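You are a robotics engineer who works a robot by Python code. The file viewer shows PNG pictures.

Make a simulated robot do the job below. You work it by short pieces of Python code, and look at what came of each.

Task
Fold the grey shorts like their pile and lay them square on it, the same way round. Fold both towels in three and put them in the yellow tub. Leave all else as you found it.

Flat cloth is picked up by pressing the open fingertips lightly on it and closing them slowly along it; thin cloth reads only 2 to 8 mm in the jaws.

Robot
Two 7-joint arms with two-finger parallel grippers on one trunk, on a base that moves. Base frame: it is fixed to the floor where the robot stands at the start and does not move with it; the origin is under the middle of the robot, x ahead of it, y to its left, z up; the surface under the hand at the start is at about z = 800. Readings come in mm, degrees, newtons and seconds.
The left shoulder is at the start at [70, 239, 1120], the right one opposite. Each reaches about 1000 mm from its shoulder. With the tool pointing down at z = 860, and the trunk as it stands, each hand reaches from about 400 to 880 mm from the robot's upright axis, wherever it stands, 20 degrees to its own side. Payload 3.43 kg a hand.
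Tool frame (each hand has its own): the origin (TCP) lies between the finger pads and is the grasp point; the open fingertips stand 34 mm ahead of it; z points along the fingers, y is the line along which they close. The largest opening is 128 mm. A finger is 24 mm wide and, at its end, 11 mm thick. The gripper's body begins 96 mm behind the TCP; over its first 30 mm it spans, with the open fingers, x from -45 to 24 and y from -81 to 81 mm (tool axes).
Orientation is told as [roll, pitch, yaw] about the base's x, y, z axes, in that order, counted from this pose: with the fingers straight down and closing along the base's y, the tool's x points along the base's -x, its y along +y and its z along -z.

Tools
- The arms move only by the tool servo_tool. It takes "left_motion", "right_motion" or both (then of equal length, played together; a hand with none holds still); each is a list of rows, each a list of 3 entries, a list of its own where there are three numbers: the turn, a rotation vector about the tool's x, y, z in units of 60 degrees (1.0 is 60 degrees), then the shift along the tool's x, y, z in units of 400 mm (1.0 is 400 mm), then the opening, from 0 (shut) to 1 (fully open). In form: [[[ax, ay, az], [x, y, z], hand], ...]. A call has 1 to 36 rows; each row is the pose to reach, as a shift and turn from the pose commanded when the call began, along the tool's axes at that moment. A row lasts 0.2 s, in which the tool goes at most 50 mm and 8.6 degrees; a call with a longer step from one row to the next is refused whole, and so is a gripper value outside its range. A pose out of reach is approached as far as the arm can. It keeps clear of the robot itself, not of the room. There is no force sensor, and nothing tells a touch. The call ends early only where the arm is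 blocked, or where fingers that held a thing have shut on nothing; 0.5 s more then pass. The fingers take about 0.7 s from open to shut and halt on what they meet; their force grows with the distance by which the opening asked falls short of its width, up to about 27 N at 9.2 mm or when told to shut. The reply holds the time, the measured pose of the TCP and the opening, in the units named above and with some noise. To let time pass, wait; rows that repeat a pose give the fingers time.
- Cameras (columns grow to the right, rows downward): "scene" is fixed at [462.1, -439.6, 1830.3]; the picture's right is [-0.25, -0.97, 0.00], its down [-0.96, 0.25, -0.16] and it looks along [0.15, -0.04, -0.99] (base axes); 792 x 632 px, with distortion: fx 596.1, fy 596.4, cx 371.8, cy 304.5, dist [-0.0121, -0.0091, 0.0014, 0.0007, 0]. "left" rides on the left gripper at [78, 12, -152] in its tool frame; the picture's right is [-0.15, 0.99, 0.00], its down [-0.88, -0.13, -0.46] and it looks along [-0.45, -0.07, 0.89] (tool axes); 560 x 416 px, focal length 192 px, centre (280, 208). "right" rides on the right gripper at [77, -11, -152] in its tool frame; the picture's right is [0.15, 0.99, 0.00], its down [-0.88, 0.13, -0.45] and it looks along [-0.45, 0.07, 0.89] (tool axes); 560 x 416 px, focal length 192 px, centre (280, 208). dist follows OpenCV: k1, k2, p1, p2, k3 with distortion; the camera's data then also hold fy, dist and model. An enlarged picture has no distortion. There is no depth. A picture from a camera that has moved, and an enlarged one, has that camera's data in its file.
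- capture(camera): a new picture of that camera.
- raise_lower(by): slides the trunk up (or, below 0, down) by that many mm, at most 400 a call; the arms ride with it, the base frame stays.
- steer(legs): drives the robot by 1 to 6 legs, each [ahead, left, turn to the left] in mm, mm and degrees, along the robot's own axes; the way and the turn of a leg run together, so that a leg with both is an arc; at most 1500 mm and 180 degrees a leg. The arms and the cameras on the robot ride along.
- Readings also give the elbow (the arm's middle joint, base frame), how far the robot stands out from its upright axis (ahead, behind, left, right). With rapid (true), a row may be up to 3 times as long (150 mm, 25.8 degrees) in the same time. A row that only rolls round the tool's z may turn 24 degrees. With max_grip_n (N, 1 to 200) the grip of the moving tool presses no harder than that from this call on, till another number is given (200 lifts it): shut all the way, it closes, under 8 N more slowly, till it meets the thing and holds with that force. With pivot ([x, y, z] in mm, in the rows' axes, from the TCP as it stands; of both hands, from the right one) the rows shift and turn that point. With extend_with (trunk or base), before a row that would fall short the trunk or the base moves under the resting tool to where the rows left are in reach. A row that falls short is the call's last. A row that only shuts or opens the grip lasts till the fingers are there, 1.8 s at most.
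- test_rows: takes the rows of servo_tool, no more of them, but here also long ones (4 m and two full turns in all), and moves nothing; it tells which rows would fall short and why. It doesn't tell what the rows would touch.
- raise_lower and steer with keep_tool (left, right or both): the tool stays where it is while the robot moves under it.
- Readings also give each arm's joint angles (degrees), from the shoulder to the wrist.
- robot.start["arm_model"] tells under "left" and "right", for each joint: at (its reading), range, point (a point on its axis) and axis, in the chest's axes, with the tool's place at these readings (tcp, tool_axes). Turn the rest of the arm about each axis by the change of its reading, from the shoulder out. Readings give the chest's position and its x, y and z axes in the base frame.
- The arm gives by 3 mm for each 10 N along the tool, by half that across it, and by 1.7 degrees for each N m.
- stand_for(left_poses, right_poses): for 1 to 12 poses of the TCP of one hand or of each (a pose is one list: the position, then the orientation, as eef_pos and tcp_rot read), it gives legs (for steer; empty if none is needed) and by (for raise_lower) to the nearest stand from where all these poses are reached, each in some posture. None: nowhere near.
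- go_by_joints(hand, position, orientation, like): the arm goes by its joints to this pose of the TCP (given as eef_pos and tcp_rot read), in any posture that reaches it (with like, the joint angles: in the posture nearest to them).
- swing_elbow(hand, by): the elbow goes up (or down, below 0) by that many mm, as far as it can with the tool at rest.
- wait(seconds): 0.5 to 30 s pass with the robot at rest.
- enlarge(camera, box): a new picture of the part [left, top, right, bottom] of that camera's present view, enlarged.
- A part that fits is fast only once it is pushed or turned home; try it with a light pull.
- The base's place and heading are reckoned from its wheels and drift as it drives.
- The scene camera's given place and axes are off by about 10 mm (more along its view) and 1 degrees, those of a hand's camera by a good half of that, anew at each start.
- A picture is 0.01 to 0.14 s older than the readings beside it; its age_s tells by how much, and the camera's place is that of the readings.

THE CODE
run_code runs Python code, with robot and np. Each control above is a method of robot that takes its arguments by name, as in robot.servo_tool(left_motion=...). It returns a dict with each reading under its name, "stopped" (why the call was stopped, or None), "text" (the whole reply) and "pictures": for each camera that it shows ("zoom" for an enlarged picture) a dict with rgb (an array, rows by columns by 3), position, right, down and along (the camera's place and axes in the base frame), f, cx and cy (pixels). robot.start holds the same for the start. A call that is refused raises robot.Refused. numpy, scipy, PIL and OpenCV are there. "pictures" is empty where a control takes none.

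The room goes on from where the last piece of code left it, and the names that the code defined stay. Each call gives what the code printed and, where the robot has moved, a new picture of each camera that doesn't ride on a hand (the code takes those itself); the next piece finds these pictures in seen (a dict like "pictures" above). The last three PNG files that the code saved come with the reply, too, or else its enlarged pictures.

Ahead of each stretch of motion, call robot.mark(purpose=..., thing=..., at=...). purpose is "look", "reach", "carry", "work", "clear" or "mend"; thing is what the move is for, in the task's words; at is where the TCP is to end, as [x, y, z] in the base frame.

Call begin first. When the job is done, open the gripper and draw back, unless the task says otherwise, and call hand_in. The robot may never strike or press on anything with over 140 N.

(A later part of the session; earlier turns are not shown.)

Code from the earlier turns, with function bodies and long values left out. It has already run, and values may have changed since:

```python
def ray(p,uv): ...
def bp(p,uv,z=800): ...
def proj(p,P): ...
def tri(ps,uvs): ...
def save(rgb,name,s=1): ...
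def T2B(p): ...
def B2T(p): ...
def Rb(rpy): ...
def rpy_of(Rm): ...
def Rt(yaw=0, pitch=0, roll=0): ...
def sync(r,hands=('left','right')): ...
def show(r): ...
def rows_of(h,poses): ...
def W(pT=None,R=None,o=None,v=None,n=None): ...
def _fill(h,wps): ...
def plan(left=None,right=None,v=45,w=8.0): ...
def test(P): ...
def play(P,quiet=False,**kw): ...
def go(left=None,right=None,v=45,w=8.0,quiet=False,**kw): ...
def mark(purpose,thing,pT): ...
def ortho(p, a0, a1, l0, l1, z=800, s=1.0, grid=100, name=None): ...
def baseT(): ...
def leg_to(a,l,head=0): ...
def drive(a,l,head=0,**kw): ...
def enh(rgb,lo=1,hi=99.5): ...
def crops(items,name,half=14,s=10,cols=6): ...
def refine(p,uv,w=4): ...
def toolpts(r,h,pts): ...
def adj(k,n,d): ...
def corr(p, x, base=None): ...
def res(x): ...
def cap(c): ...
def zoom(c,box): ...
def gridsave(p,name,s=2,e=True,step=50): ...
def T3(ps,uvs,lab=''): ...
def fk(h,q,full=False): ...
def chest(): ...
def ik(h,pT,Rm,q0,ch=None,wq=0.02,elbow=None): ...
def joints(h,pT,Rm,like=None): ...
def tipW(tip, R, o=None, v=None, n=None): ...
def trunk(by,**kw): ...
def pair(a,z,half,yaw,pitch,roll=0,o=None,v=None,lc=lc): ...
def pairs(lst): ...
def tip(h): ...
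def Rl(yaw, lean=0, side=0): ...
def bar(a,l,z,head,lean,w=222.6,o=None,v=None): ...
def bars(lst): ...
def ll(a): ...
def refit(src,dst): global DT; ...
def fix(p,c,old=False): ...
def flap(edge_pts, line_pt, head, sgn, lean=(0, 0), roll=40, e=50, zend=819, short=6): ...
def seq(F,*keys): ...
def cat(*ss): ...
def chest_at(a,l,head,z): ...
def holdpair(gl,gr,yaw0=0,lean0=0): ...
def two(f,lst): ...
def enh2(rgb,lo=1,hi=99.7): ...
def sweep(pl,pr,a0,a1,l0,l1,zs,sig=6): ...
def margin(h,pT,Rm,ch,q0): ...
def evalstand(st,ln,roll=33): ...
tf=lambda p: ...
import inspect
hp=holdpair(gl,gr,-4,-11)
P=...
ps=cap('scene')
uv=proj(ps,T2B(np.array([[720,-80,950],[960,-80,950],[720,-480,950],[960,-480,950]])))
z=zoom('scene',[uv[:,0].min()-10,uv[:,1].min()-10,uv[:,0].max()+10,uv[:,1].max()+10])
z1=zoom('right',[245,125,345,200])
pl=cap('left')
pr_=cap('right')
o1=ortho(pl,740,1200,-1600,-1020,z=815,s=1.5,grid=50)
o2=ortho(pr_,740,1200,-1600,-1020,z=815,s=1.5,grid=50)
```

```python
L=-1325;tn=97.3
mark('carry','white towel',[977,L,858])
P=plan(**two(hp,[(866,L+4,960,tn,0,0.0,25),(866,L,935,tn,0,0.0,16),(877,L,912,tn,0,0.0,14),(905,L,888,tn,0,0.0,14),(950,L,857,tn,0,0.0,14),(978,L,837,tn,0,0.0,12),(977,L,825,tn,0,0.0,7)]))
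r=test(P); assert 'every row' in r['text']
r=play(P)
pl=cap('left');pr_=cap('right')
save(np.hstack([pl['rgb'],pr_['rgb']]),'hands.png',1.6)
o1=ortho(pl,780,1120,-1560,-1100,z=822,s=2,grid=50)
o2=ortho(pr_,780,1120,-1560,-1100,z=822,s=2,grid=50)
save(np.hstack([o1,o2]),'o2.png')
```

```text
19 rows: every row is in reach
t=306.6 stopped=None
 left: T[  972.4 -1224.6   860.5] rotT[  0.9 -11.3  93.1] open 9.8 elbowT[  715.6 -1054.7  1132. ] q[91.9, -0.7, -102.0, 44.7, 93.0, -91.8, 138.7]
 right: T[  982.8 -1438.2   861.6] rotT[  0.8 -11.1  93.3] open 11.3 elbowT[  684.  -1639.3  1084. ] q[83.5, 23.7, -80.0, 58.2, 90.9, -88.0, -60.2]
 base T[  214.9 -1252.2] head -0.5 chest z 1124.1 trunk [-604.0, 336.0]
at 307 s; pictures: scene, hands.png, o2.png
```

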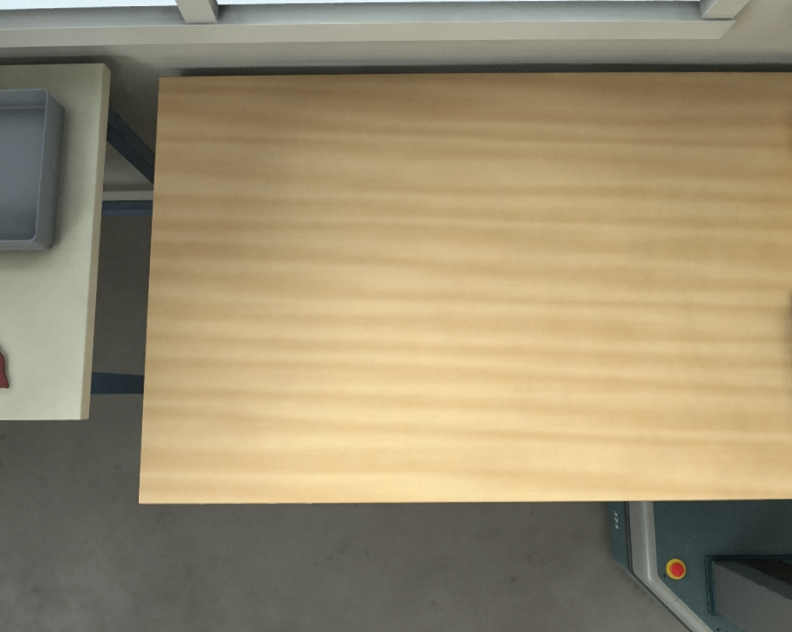

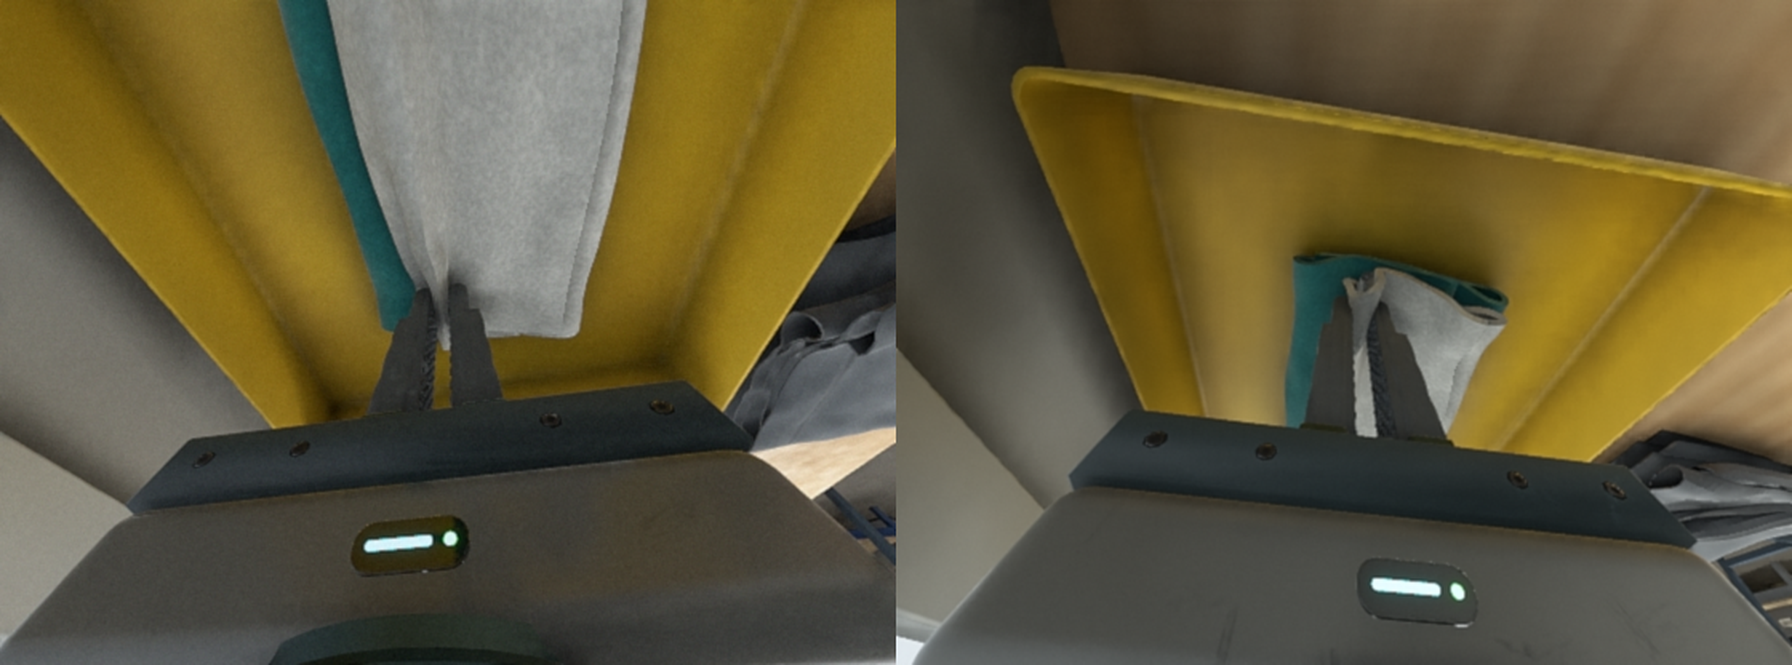

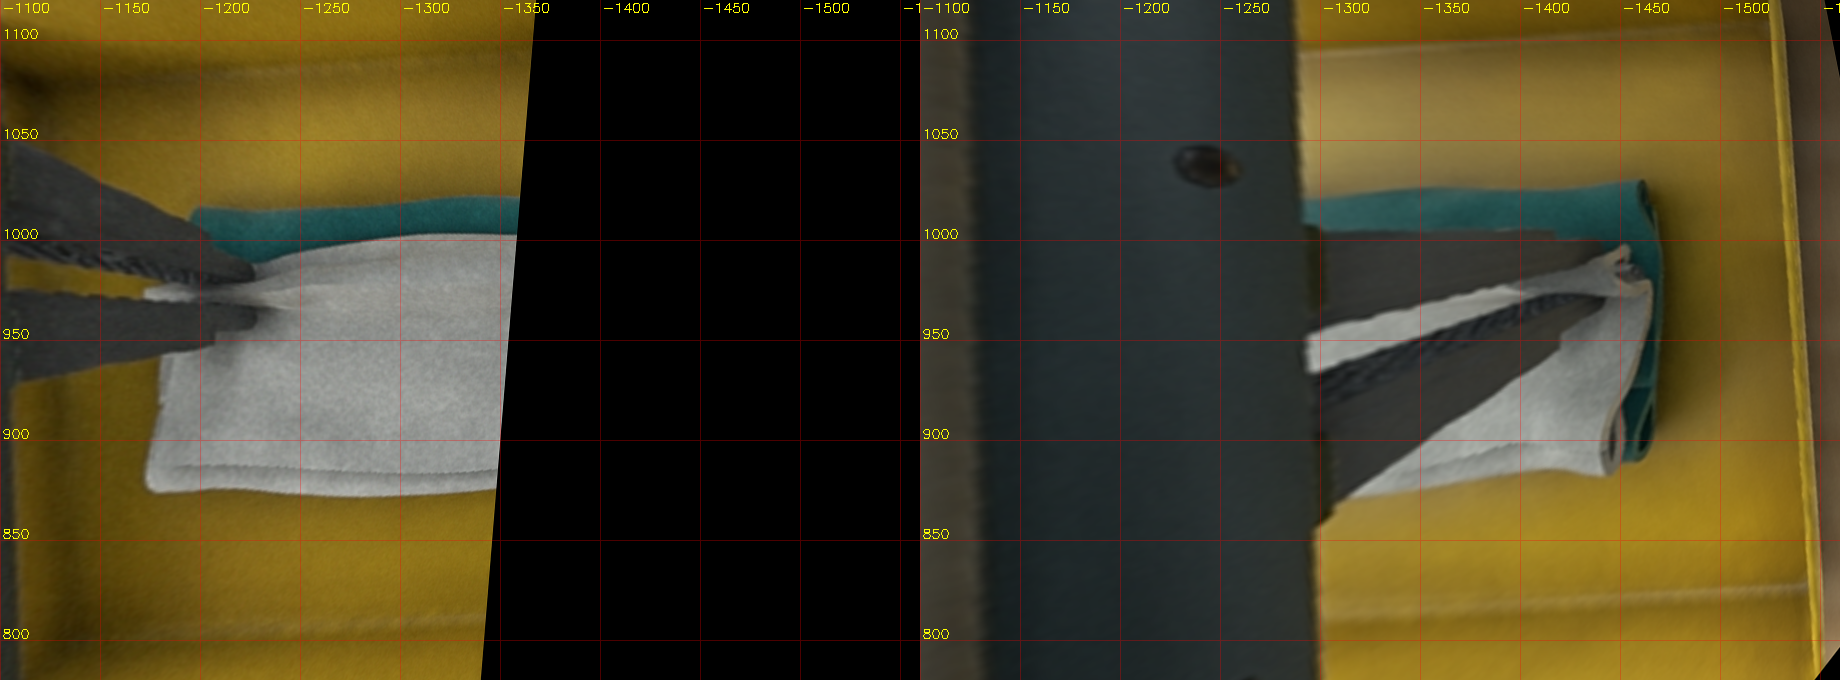

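```python
mark('clear','white towel',[950,L,1010])
P=plan(**two(hp,[(977,L,826,tn,0,0.1,None,1),(989,L,828,tn,0,0.45,None,6),(990,L,850,tn,0,0.48,12),(975,L,920,tn,0,0.5,30),(950,L,976,tn,0,0.5,35)]))
r=test(P); assert 'every row' in r['text']
r=play(P)
pl=cap('left');pr_=cap('right')
save(np.hstack([pl['rgb'],pr_['rgb']]),'hands.png',1.6)
o1=ortho(pl,780,1120,-1560,-1100,z=825,s=2,grid=50)
o2=ortho(pr_,780,1120,-1560,-1100,z=825,s=2,grid=50)
save(np.hstack([o1,o2]),'o2.png')
```

```text
14 rows: every row is in reach
t=310.0 stopped=None
 left: T[  945.9 -1224.4  1009.6] rotT[  0.6 -11.   93.2] open 64.4 elbowT[  705.1 -1029.5  1226. ] q[104.3, 2.6, -99.4, 53.1, 100.2, -100.7, 142.7]
 right: T[  956.5 -1438.3  1009.4] rotT[  0.8 -11.2  93.2] open 64.7 elbowT[  678.  -1656.3  1161. ] q[94.2, 26.1, -77.2, 64.3, 96.5, -98.8, -53.7]
 base T[  214.8 -1252.2] head -0.5 chest z 1124.4 trunk [-604.0, 336.0]
at 310 s; pictures: scene, hands.png, o2.png
```

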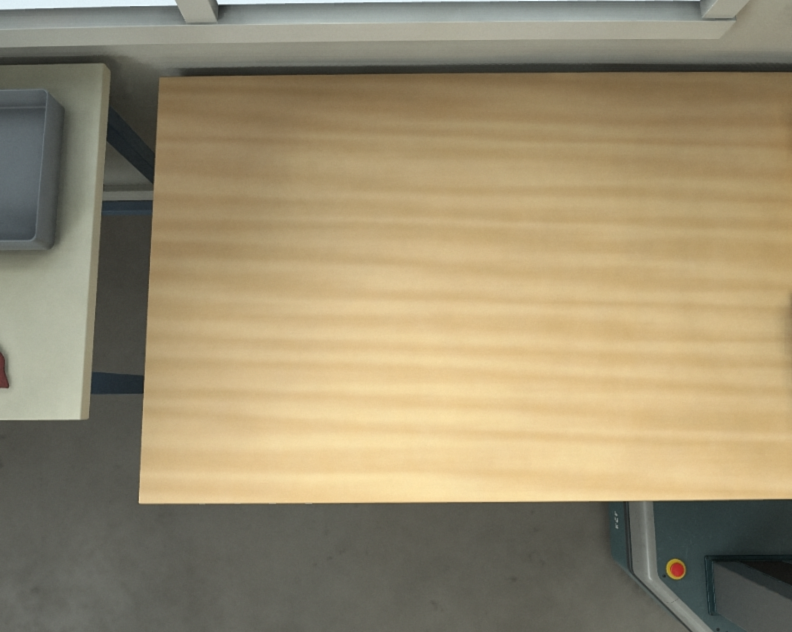

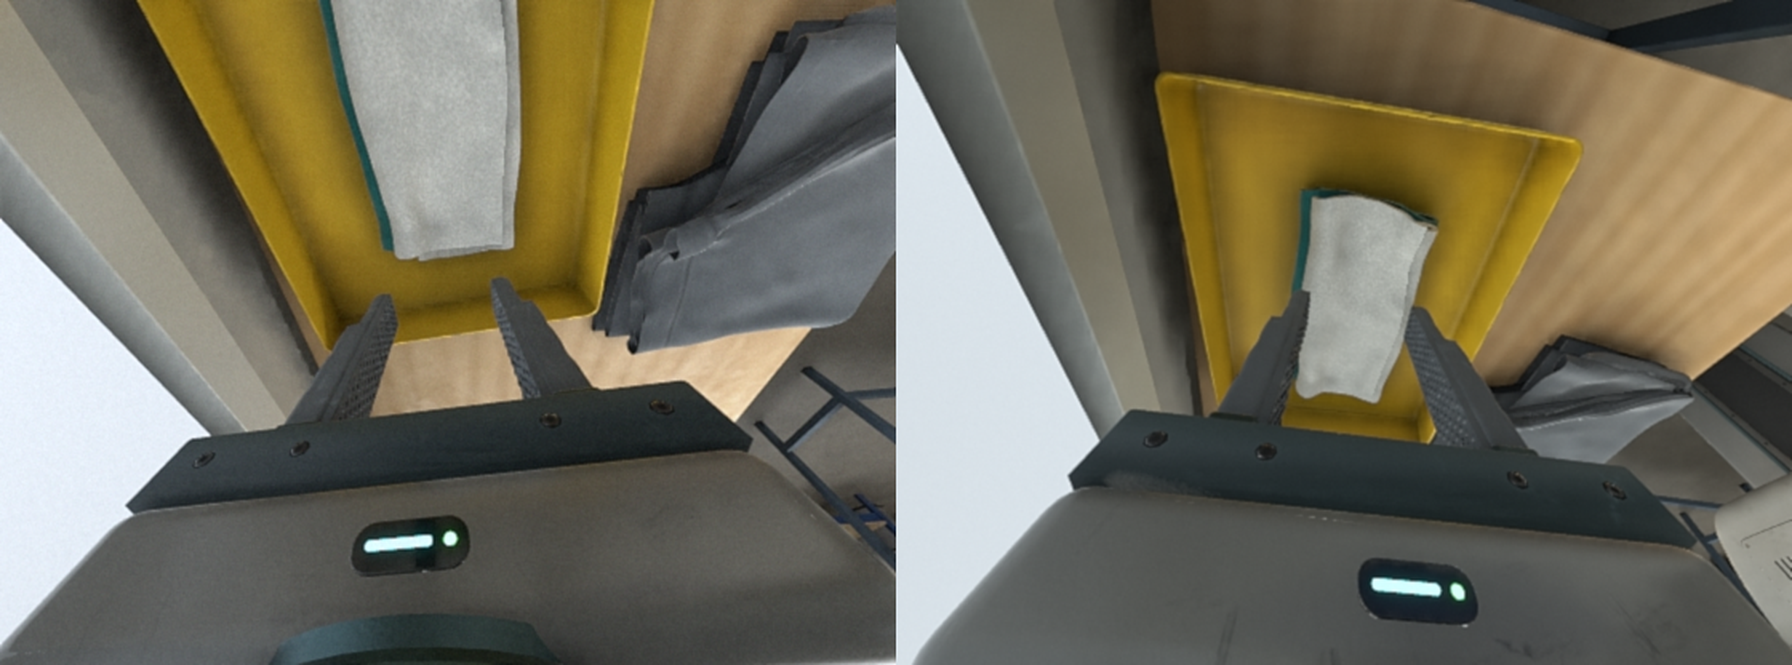

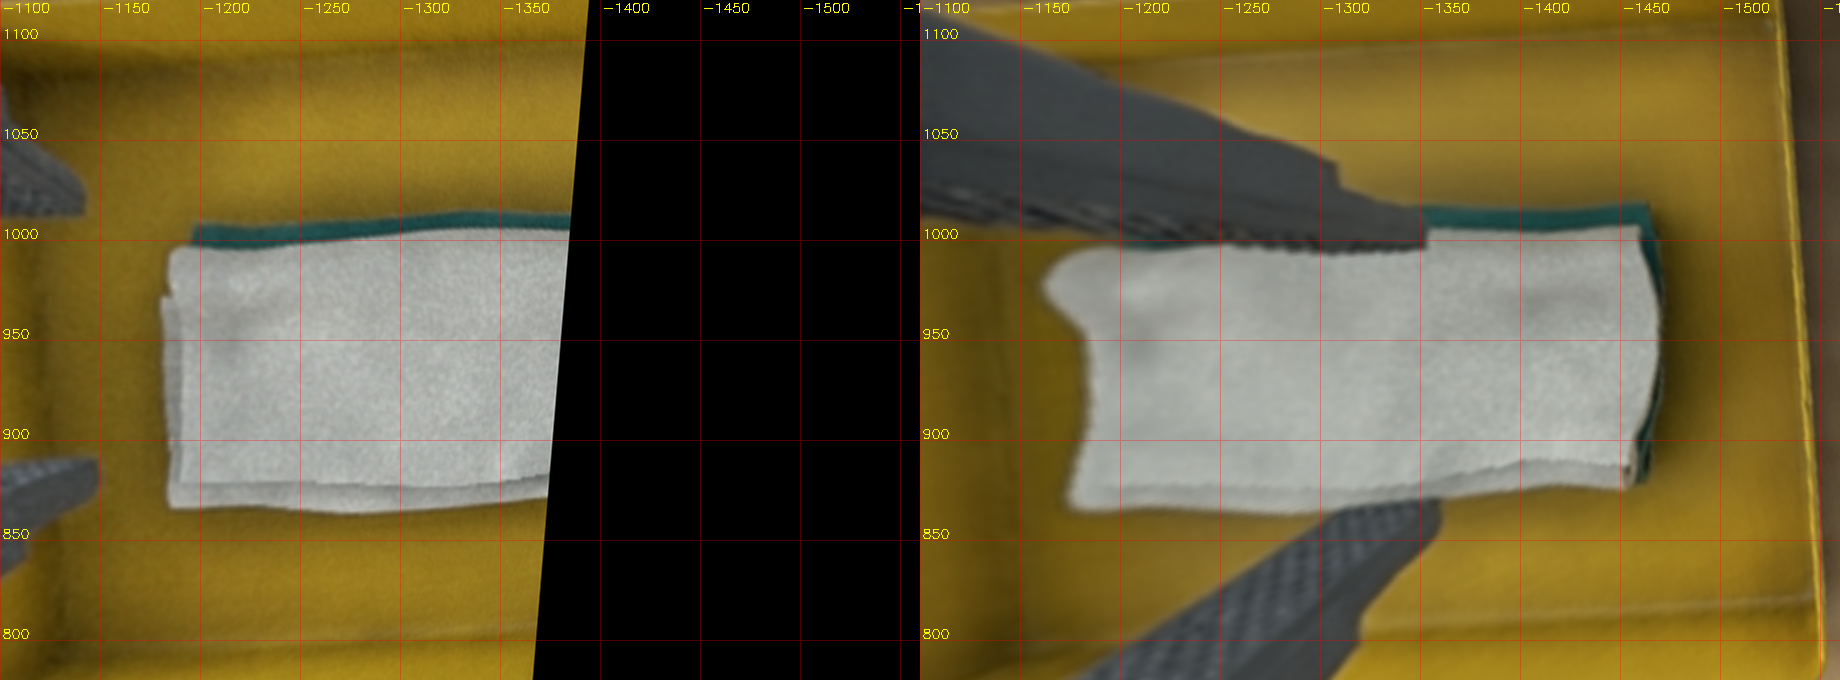

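```python
zr=zoom('right',[225,100,365,270]);zl=zoom('left',[195,70,345,190]);zp=zoom('left',[350,0,560,240])
save(zr['rgb'],'z1.png',1.8);save(zl['rgb'],'z2.png',1.8);
o1=ortho(pl,380,800,-1480,-1000,z=850,s=2,grid=50)
o2=ortho(pr_,380,800,-1480,-1000,z=850,s=2,grid=50)
save(np.hstack([o1,o2]),'o2.png')
Z,C=sweep(pl,pr_,860,1020,-1380,-1170,np.arange(810,856,2))
print(Z[::20,::20]);print(C[::20,::20].round(1))
```

```text
[[820 810 814 810 822 836 844 854 810 852 824]
 [854 822 826 816 830 840 854 854 812 810 824]
 [848 854 852 834 844 844 854 854 842 842 840]
 [840 830 834 832 832 838 836 834 832 834 828]
 [824 820 832 830 828 830 830 828 828 828 810]
 [824 830 832 830 828 828 828 830 830 830 828]
 [830 832 836 840 830 830 832 830 830 834 852]
 [838 838 834 832 830 830 832 832 826 810 818]]
[[ 0.4  0.1  0.4  0.7  0.5  0.3  0.4  0.6  0.4  0.7  0.9]
 [ 0.4  0.7  0.9  1.   1.   0.8  0.9  0.  -0.2  0.4  0.9]
 [ 0.   0.7  0.7  0.9  0.9  0.8  0.8  0.2  0.3  0.3  0.4]
 [ 0.3  0.3  0.5  0.8  0.7  0.5  0.6  0.6  0.6  0.5  0.3]
 [ 0.9  0.3  0.8  0.7  0.8  0.6  0.6  0.8  0.7  0.7  0.3]
 [ 0.9  0.3  0.8  0.5  0.6  0.4  0.7  0.6  0.8  0.7  0.1]
 [ 0.7  0.5  0.8  0.6  0.6  0.6  0.7  0.5  0.7  0.8  0.4]
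 [ 0.8  0.8  0.9  0.9  0.8  0.8  0.8  0.7  0.6  0.6  0.4]]
at 310 s; pictures: z1.png, z2.png, o2.png
```

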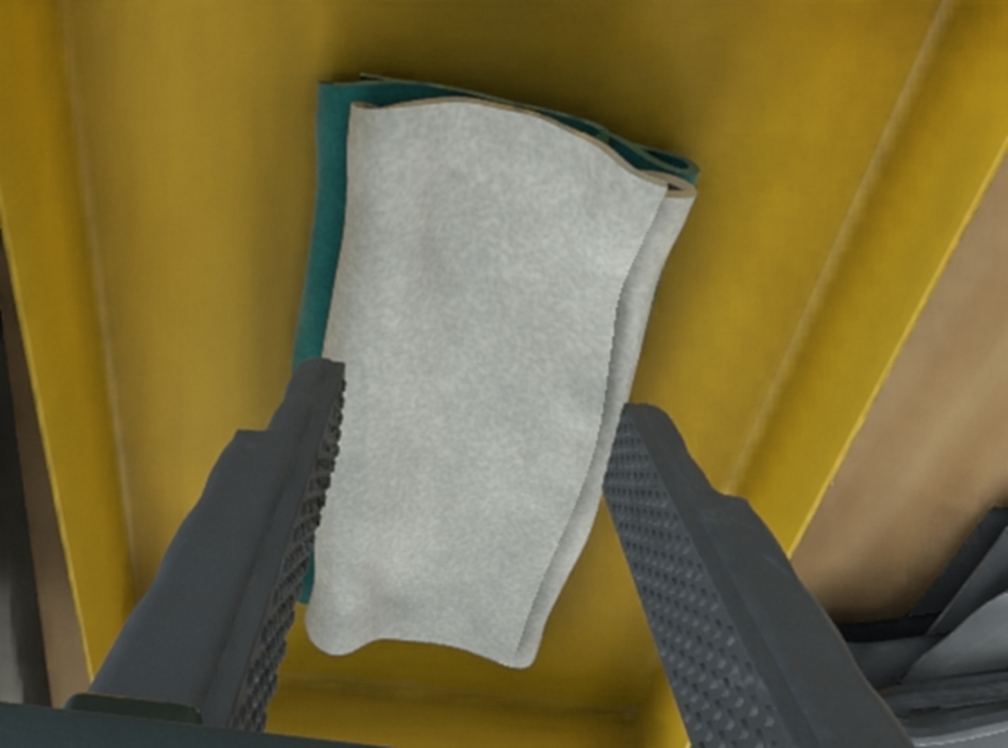

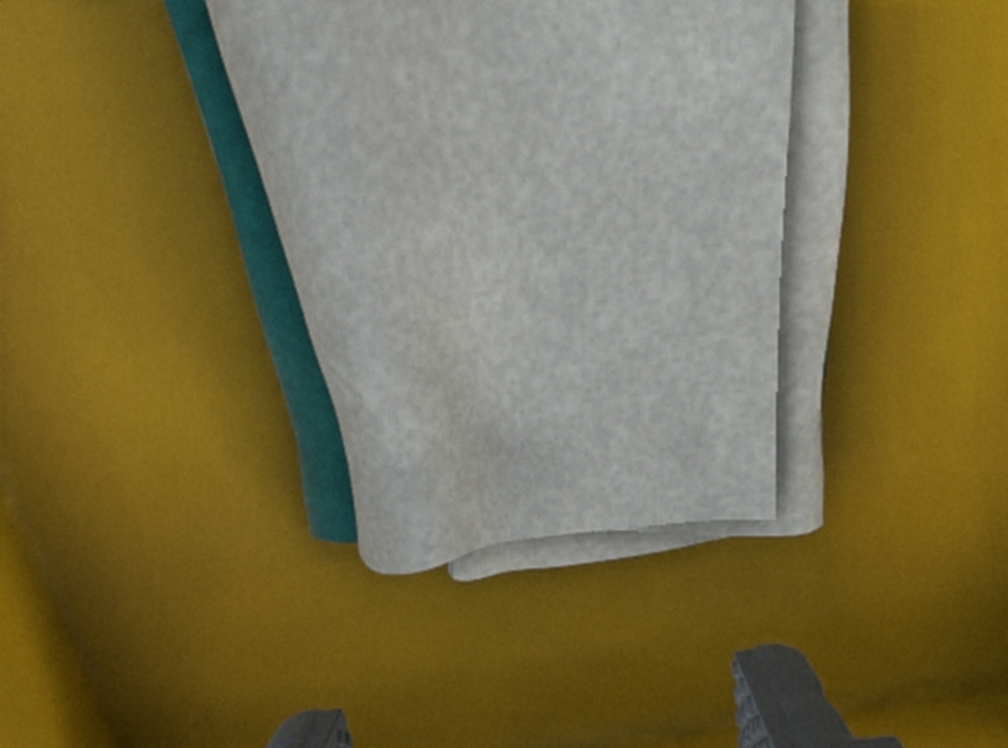

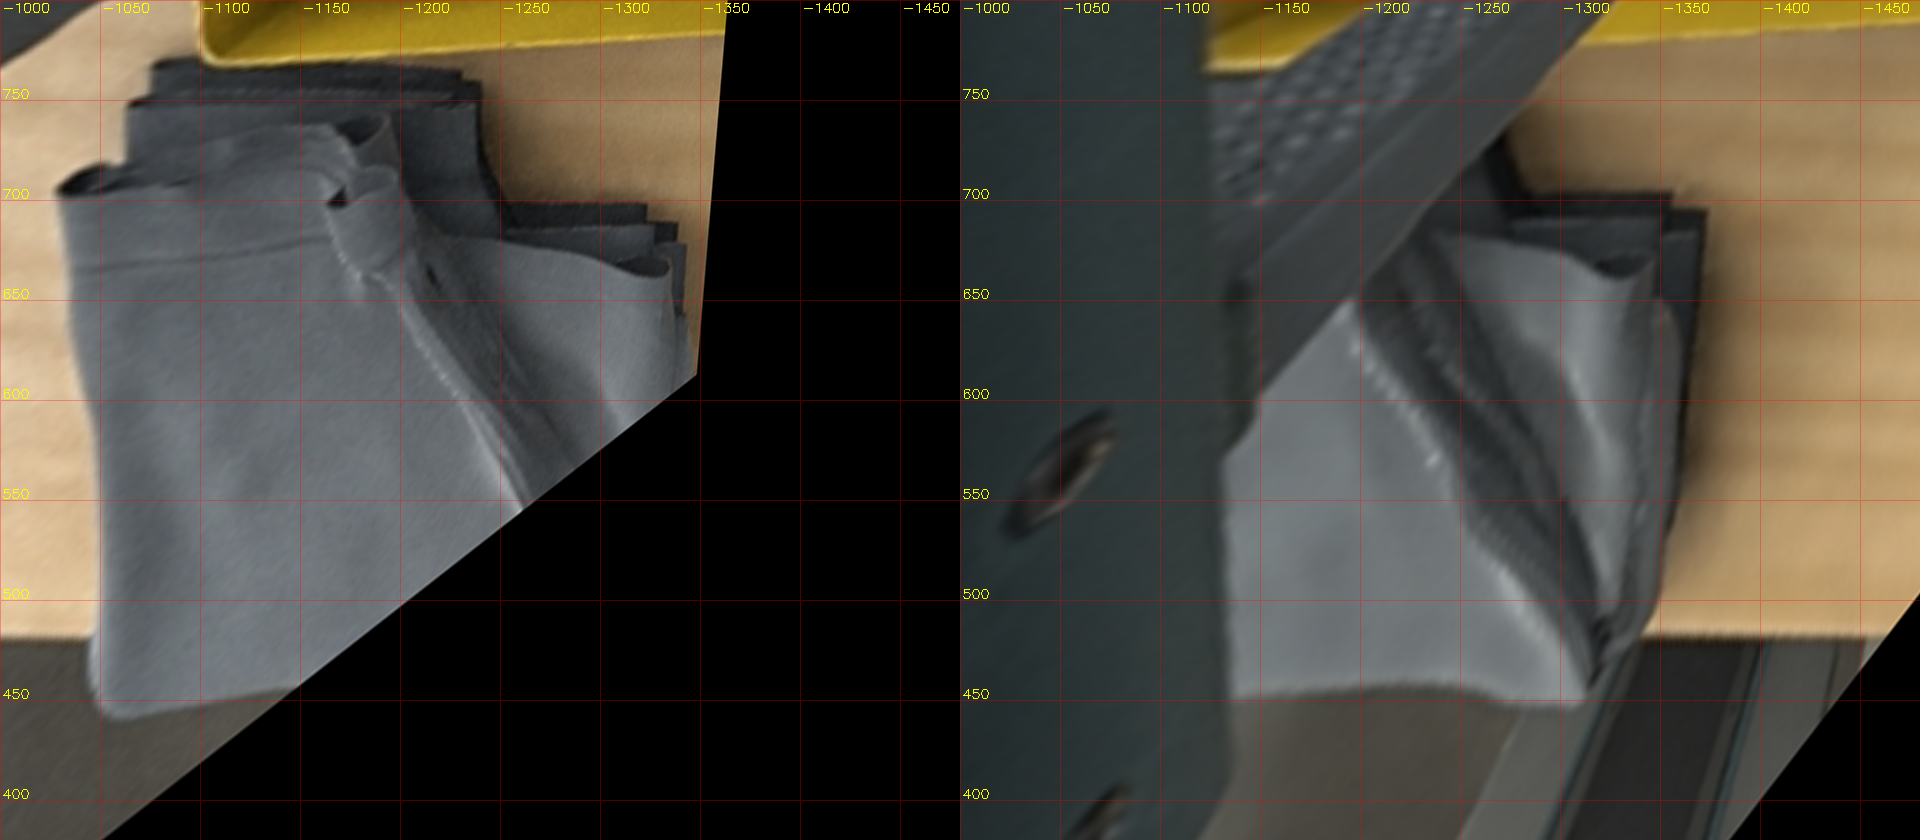

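```python
zp=zoom('left',[360,0,560,240]);save(zp['rgb'],'z1.png',2.2)
zq=zoom('left',[365,95,475,230]);save(zq['rgb'],'z2.png',2.2)
zq2=zoom('right',[355,195,510,300]);save(zq2['rgb'],'z3.png',2)
print(B2T(pl['position']),B2T(pr_['position']))
import glob,os
print(sorted(glob.glob('*.png'),key=os.path.getmtime))
```

```text
[  938.6 -1326.2  1147.6] [  985.  -1543.9  1143.2]
['scene.png', 'left.png', 'right.png', 'a.png', 'b.png', 'c.png', 'z.png', 'o.png', 'hands.png', 'o2.png', 'z1.png', 'z2.png', 'z3.png']
at 310 s; pictures: z1.png, z2.png, z3.png
```

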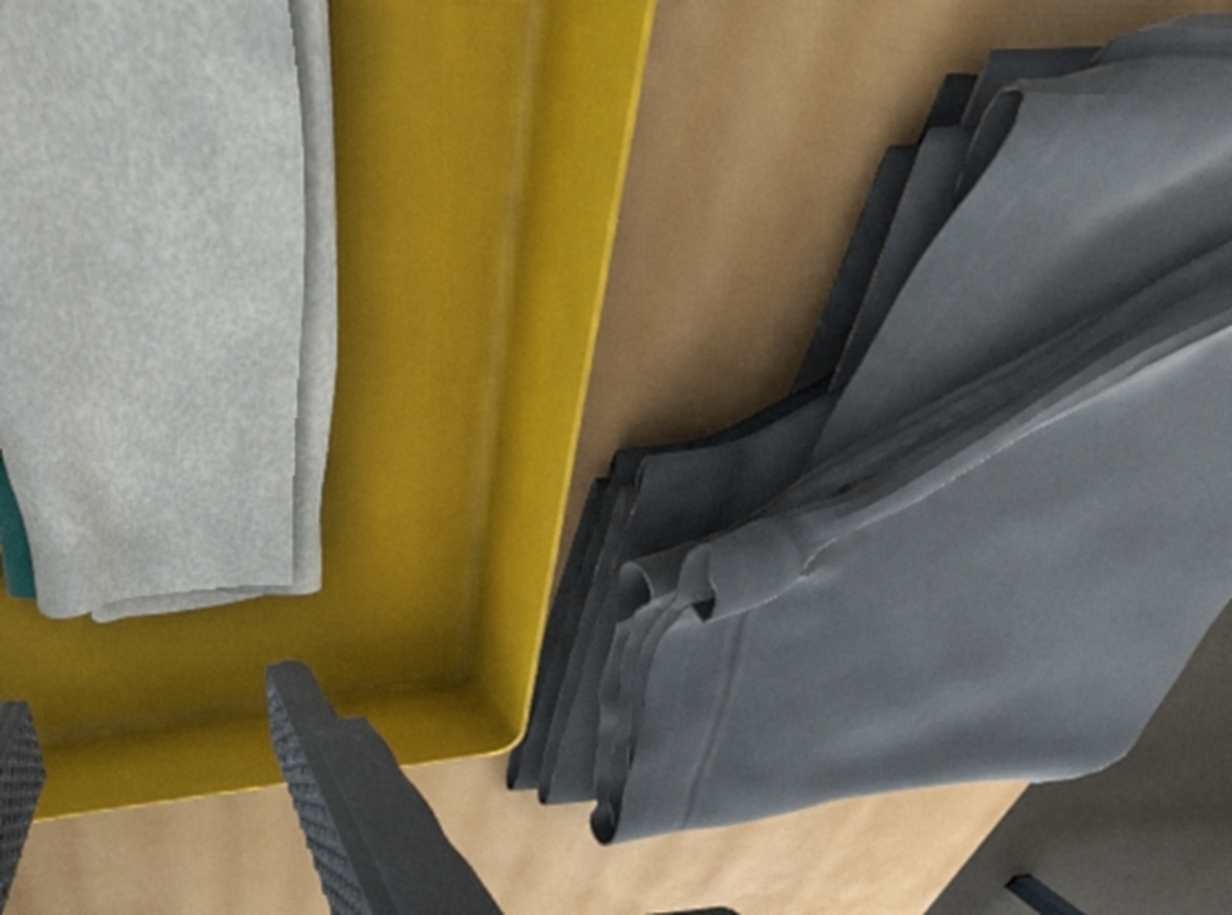

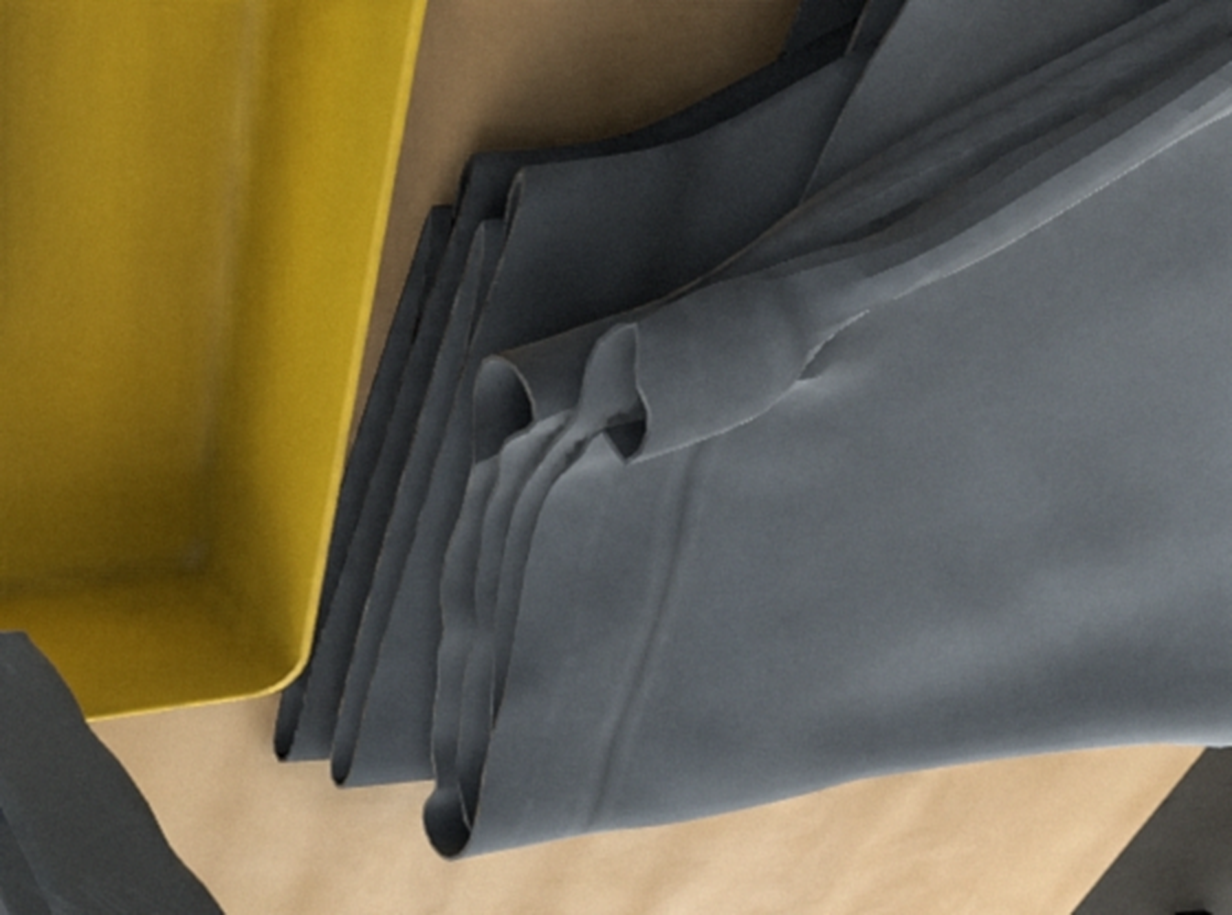

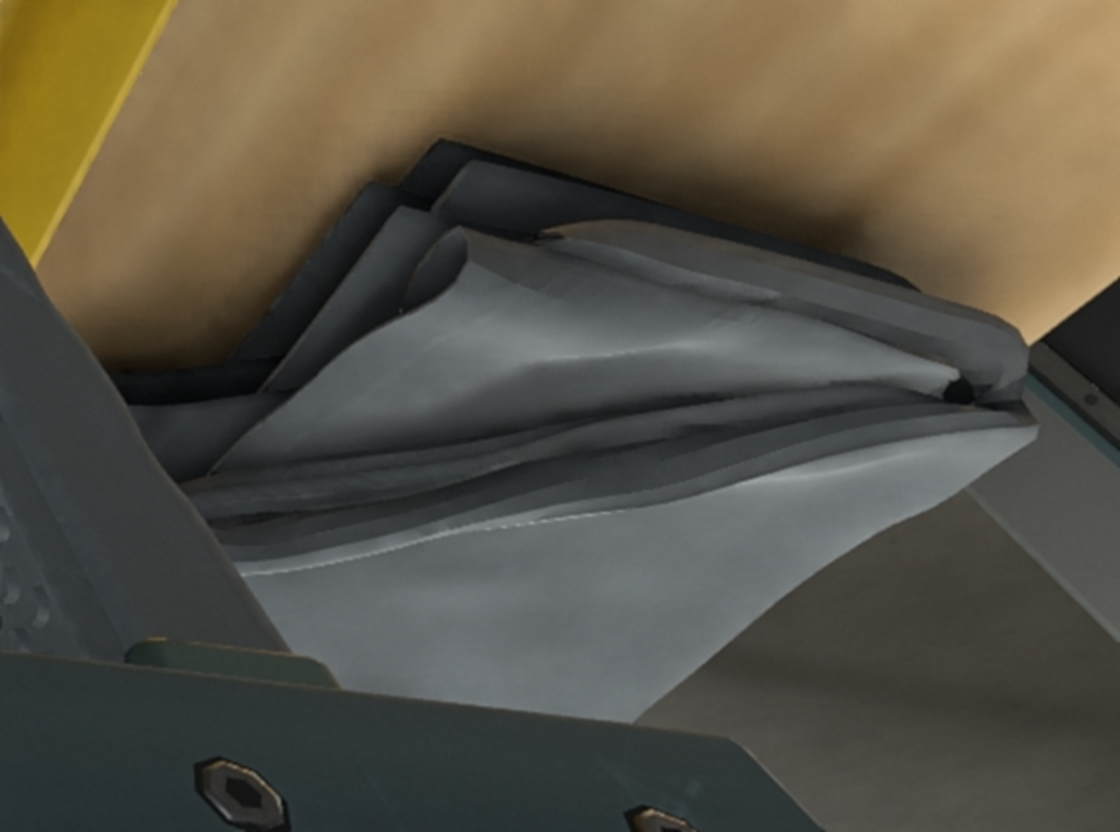

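```python
mark('clear','white towel',[860,L+20,1084])
P=plan(**two(hp,[(860,L+20,1050,tn,0,1.0,30)]))
r=test(P); assert 'every row' in r['text']
r=play(P)
pl=cap('left');pr_=cap('right')
save(np.hstack([pl['rgb'],pr_['rgb']]),'hands.png',1.6)
o1=ortho(pl,400,1150,-1580,-1000,z=850,s=1.3,grid=50)
o2=ortho(pr_,400,1150,-1580,-1000,z=850,s=1.3,grid=50)
save(np.hstack([o1,o2]),'o2.png')
Z,C=sweep(pl,pr_,460,760,-1360,-1040,np.arange(800,900,3))
print(np.where(C>0.75,Z,0)[::25,::25])
```

```text
4 rows: every row is in reach
t=311.3 stopped=None
 left: T[  855.8 -1203.2  1083. ] rotT[  0.7 -11.1  93. ] open 127.5 elbowT[ 673.6 -962.2 1306. ] q[116.3, 11.5, -103.0, 76.4, 112.5, -99.7, 155.2]
 right: T[  866.  -1418.2  1083.4] rotT[  0.4 -11.1  93.2] open 127.5 elbowT[  653.1 -1696.6  1196. ] q[99.7, 32.1, -75.1, 84.3, 103.9, -102.1, -37.3]
 base T[  214.8 -1252.2] head -0.5 chest z 1123.6 trunk [-604.0, 336.0]
[[806 815 818 815   0 809 815   0   0 824 803 806 800]
 [  0 809 806 803 806 806 812 800   0   0   0 800   0]
 [  0   0   0 830   0   0   0 809   0   0   0   0   0]
 [  0   0   0   0   0 881 854   0   0   0   0   0   0]
 [  0   0   0   0   0   0 878   0   0   0   0 845   0]
 [  0   0   0   0   0   0   0   0   0   0   0 848   0]
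 [  0   0   0   0   0   0   0   0   0   0 845   0   0]
 [842   0   0   0   0   0   0   0   0   0   0 845 830]
 [842 845   0   0   0   0   0   0   0   0   0 842 830]
 [842 845   0   0   0   0   0   0   0 857 839 836 830]
 [836 848   0   0   0   0   0   0   0   0   0   0   0]
 [842   0   0   0   0   0   0   0   0   0 851   0   0]]
at 311 s; pictures: scene, hands.png, o2.png
```

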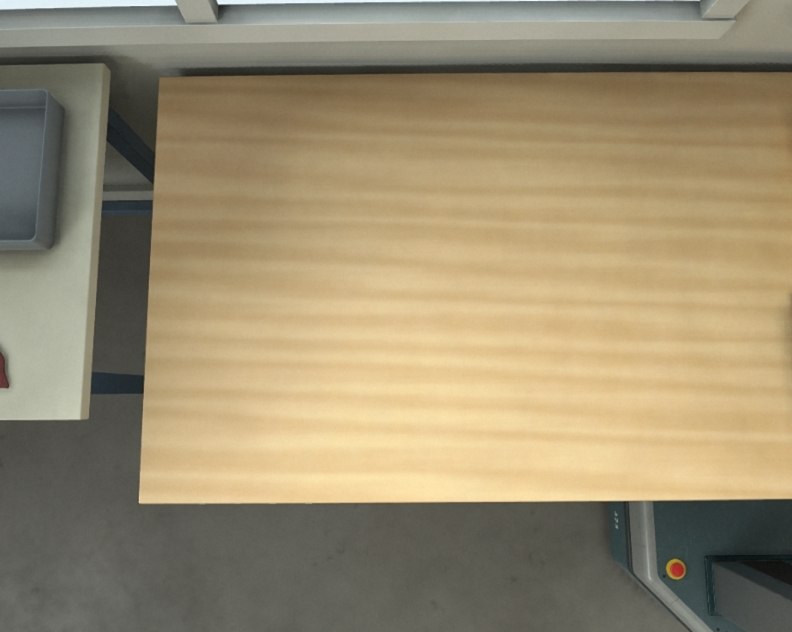

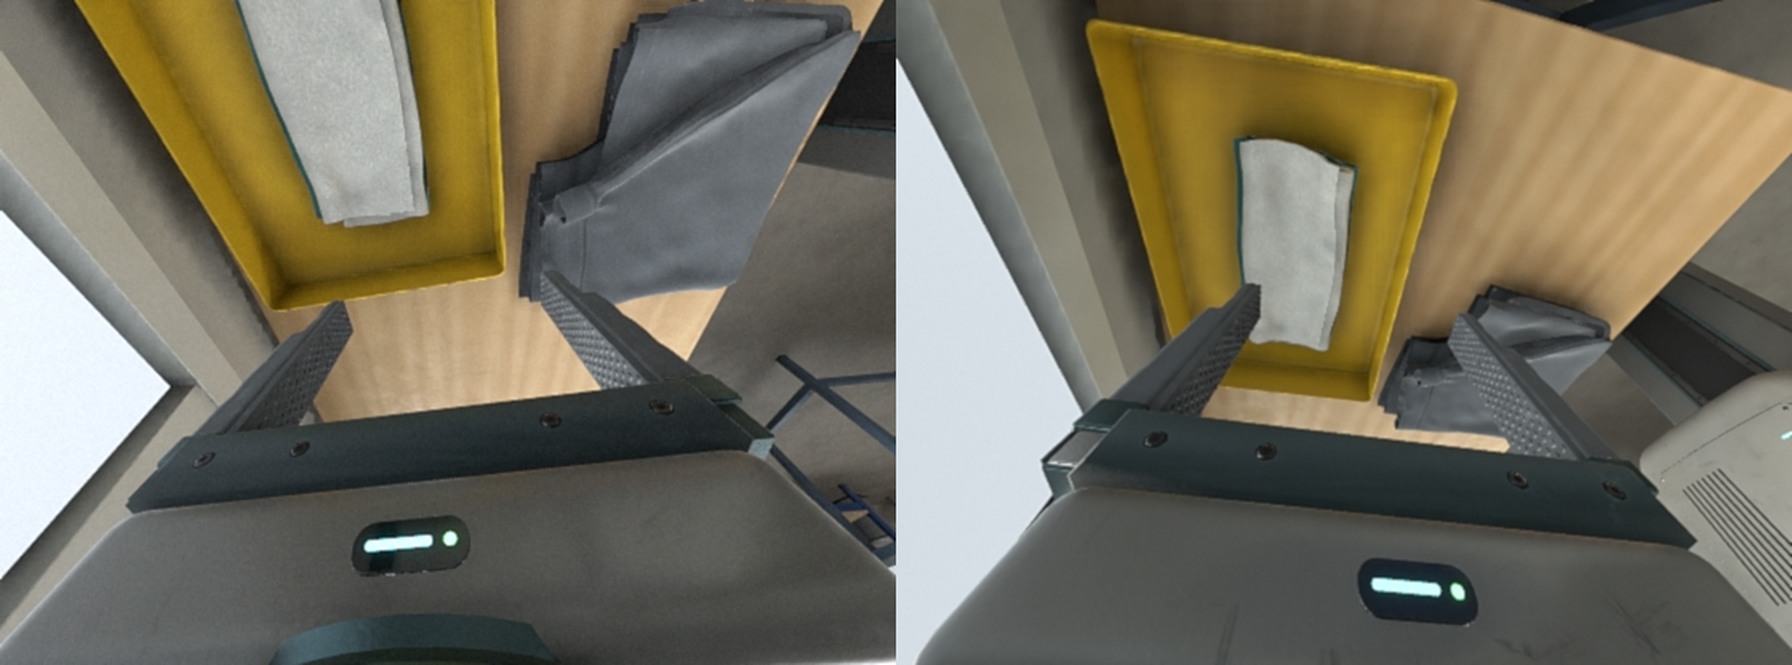

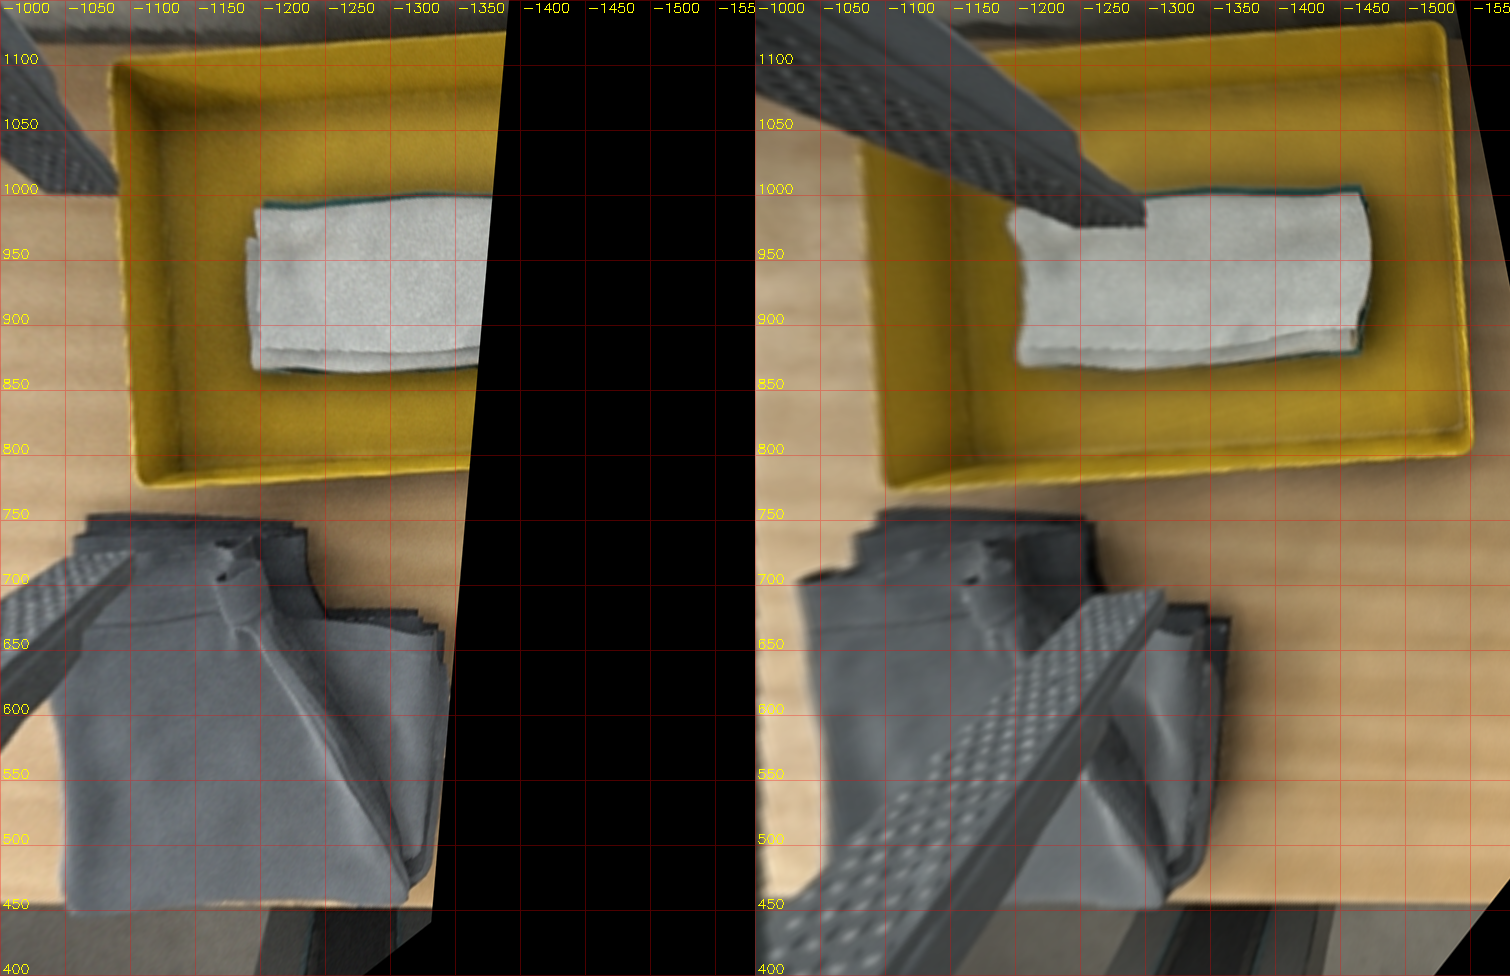

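Request:
hand_in()

```text
Handed in.
```

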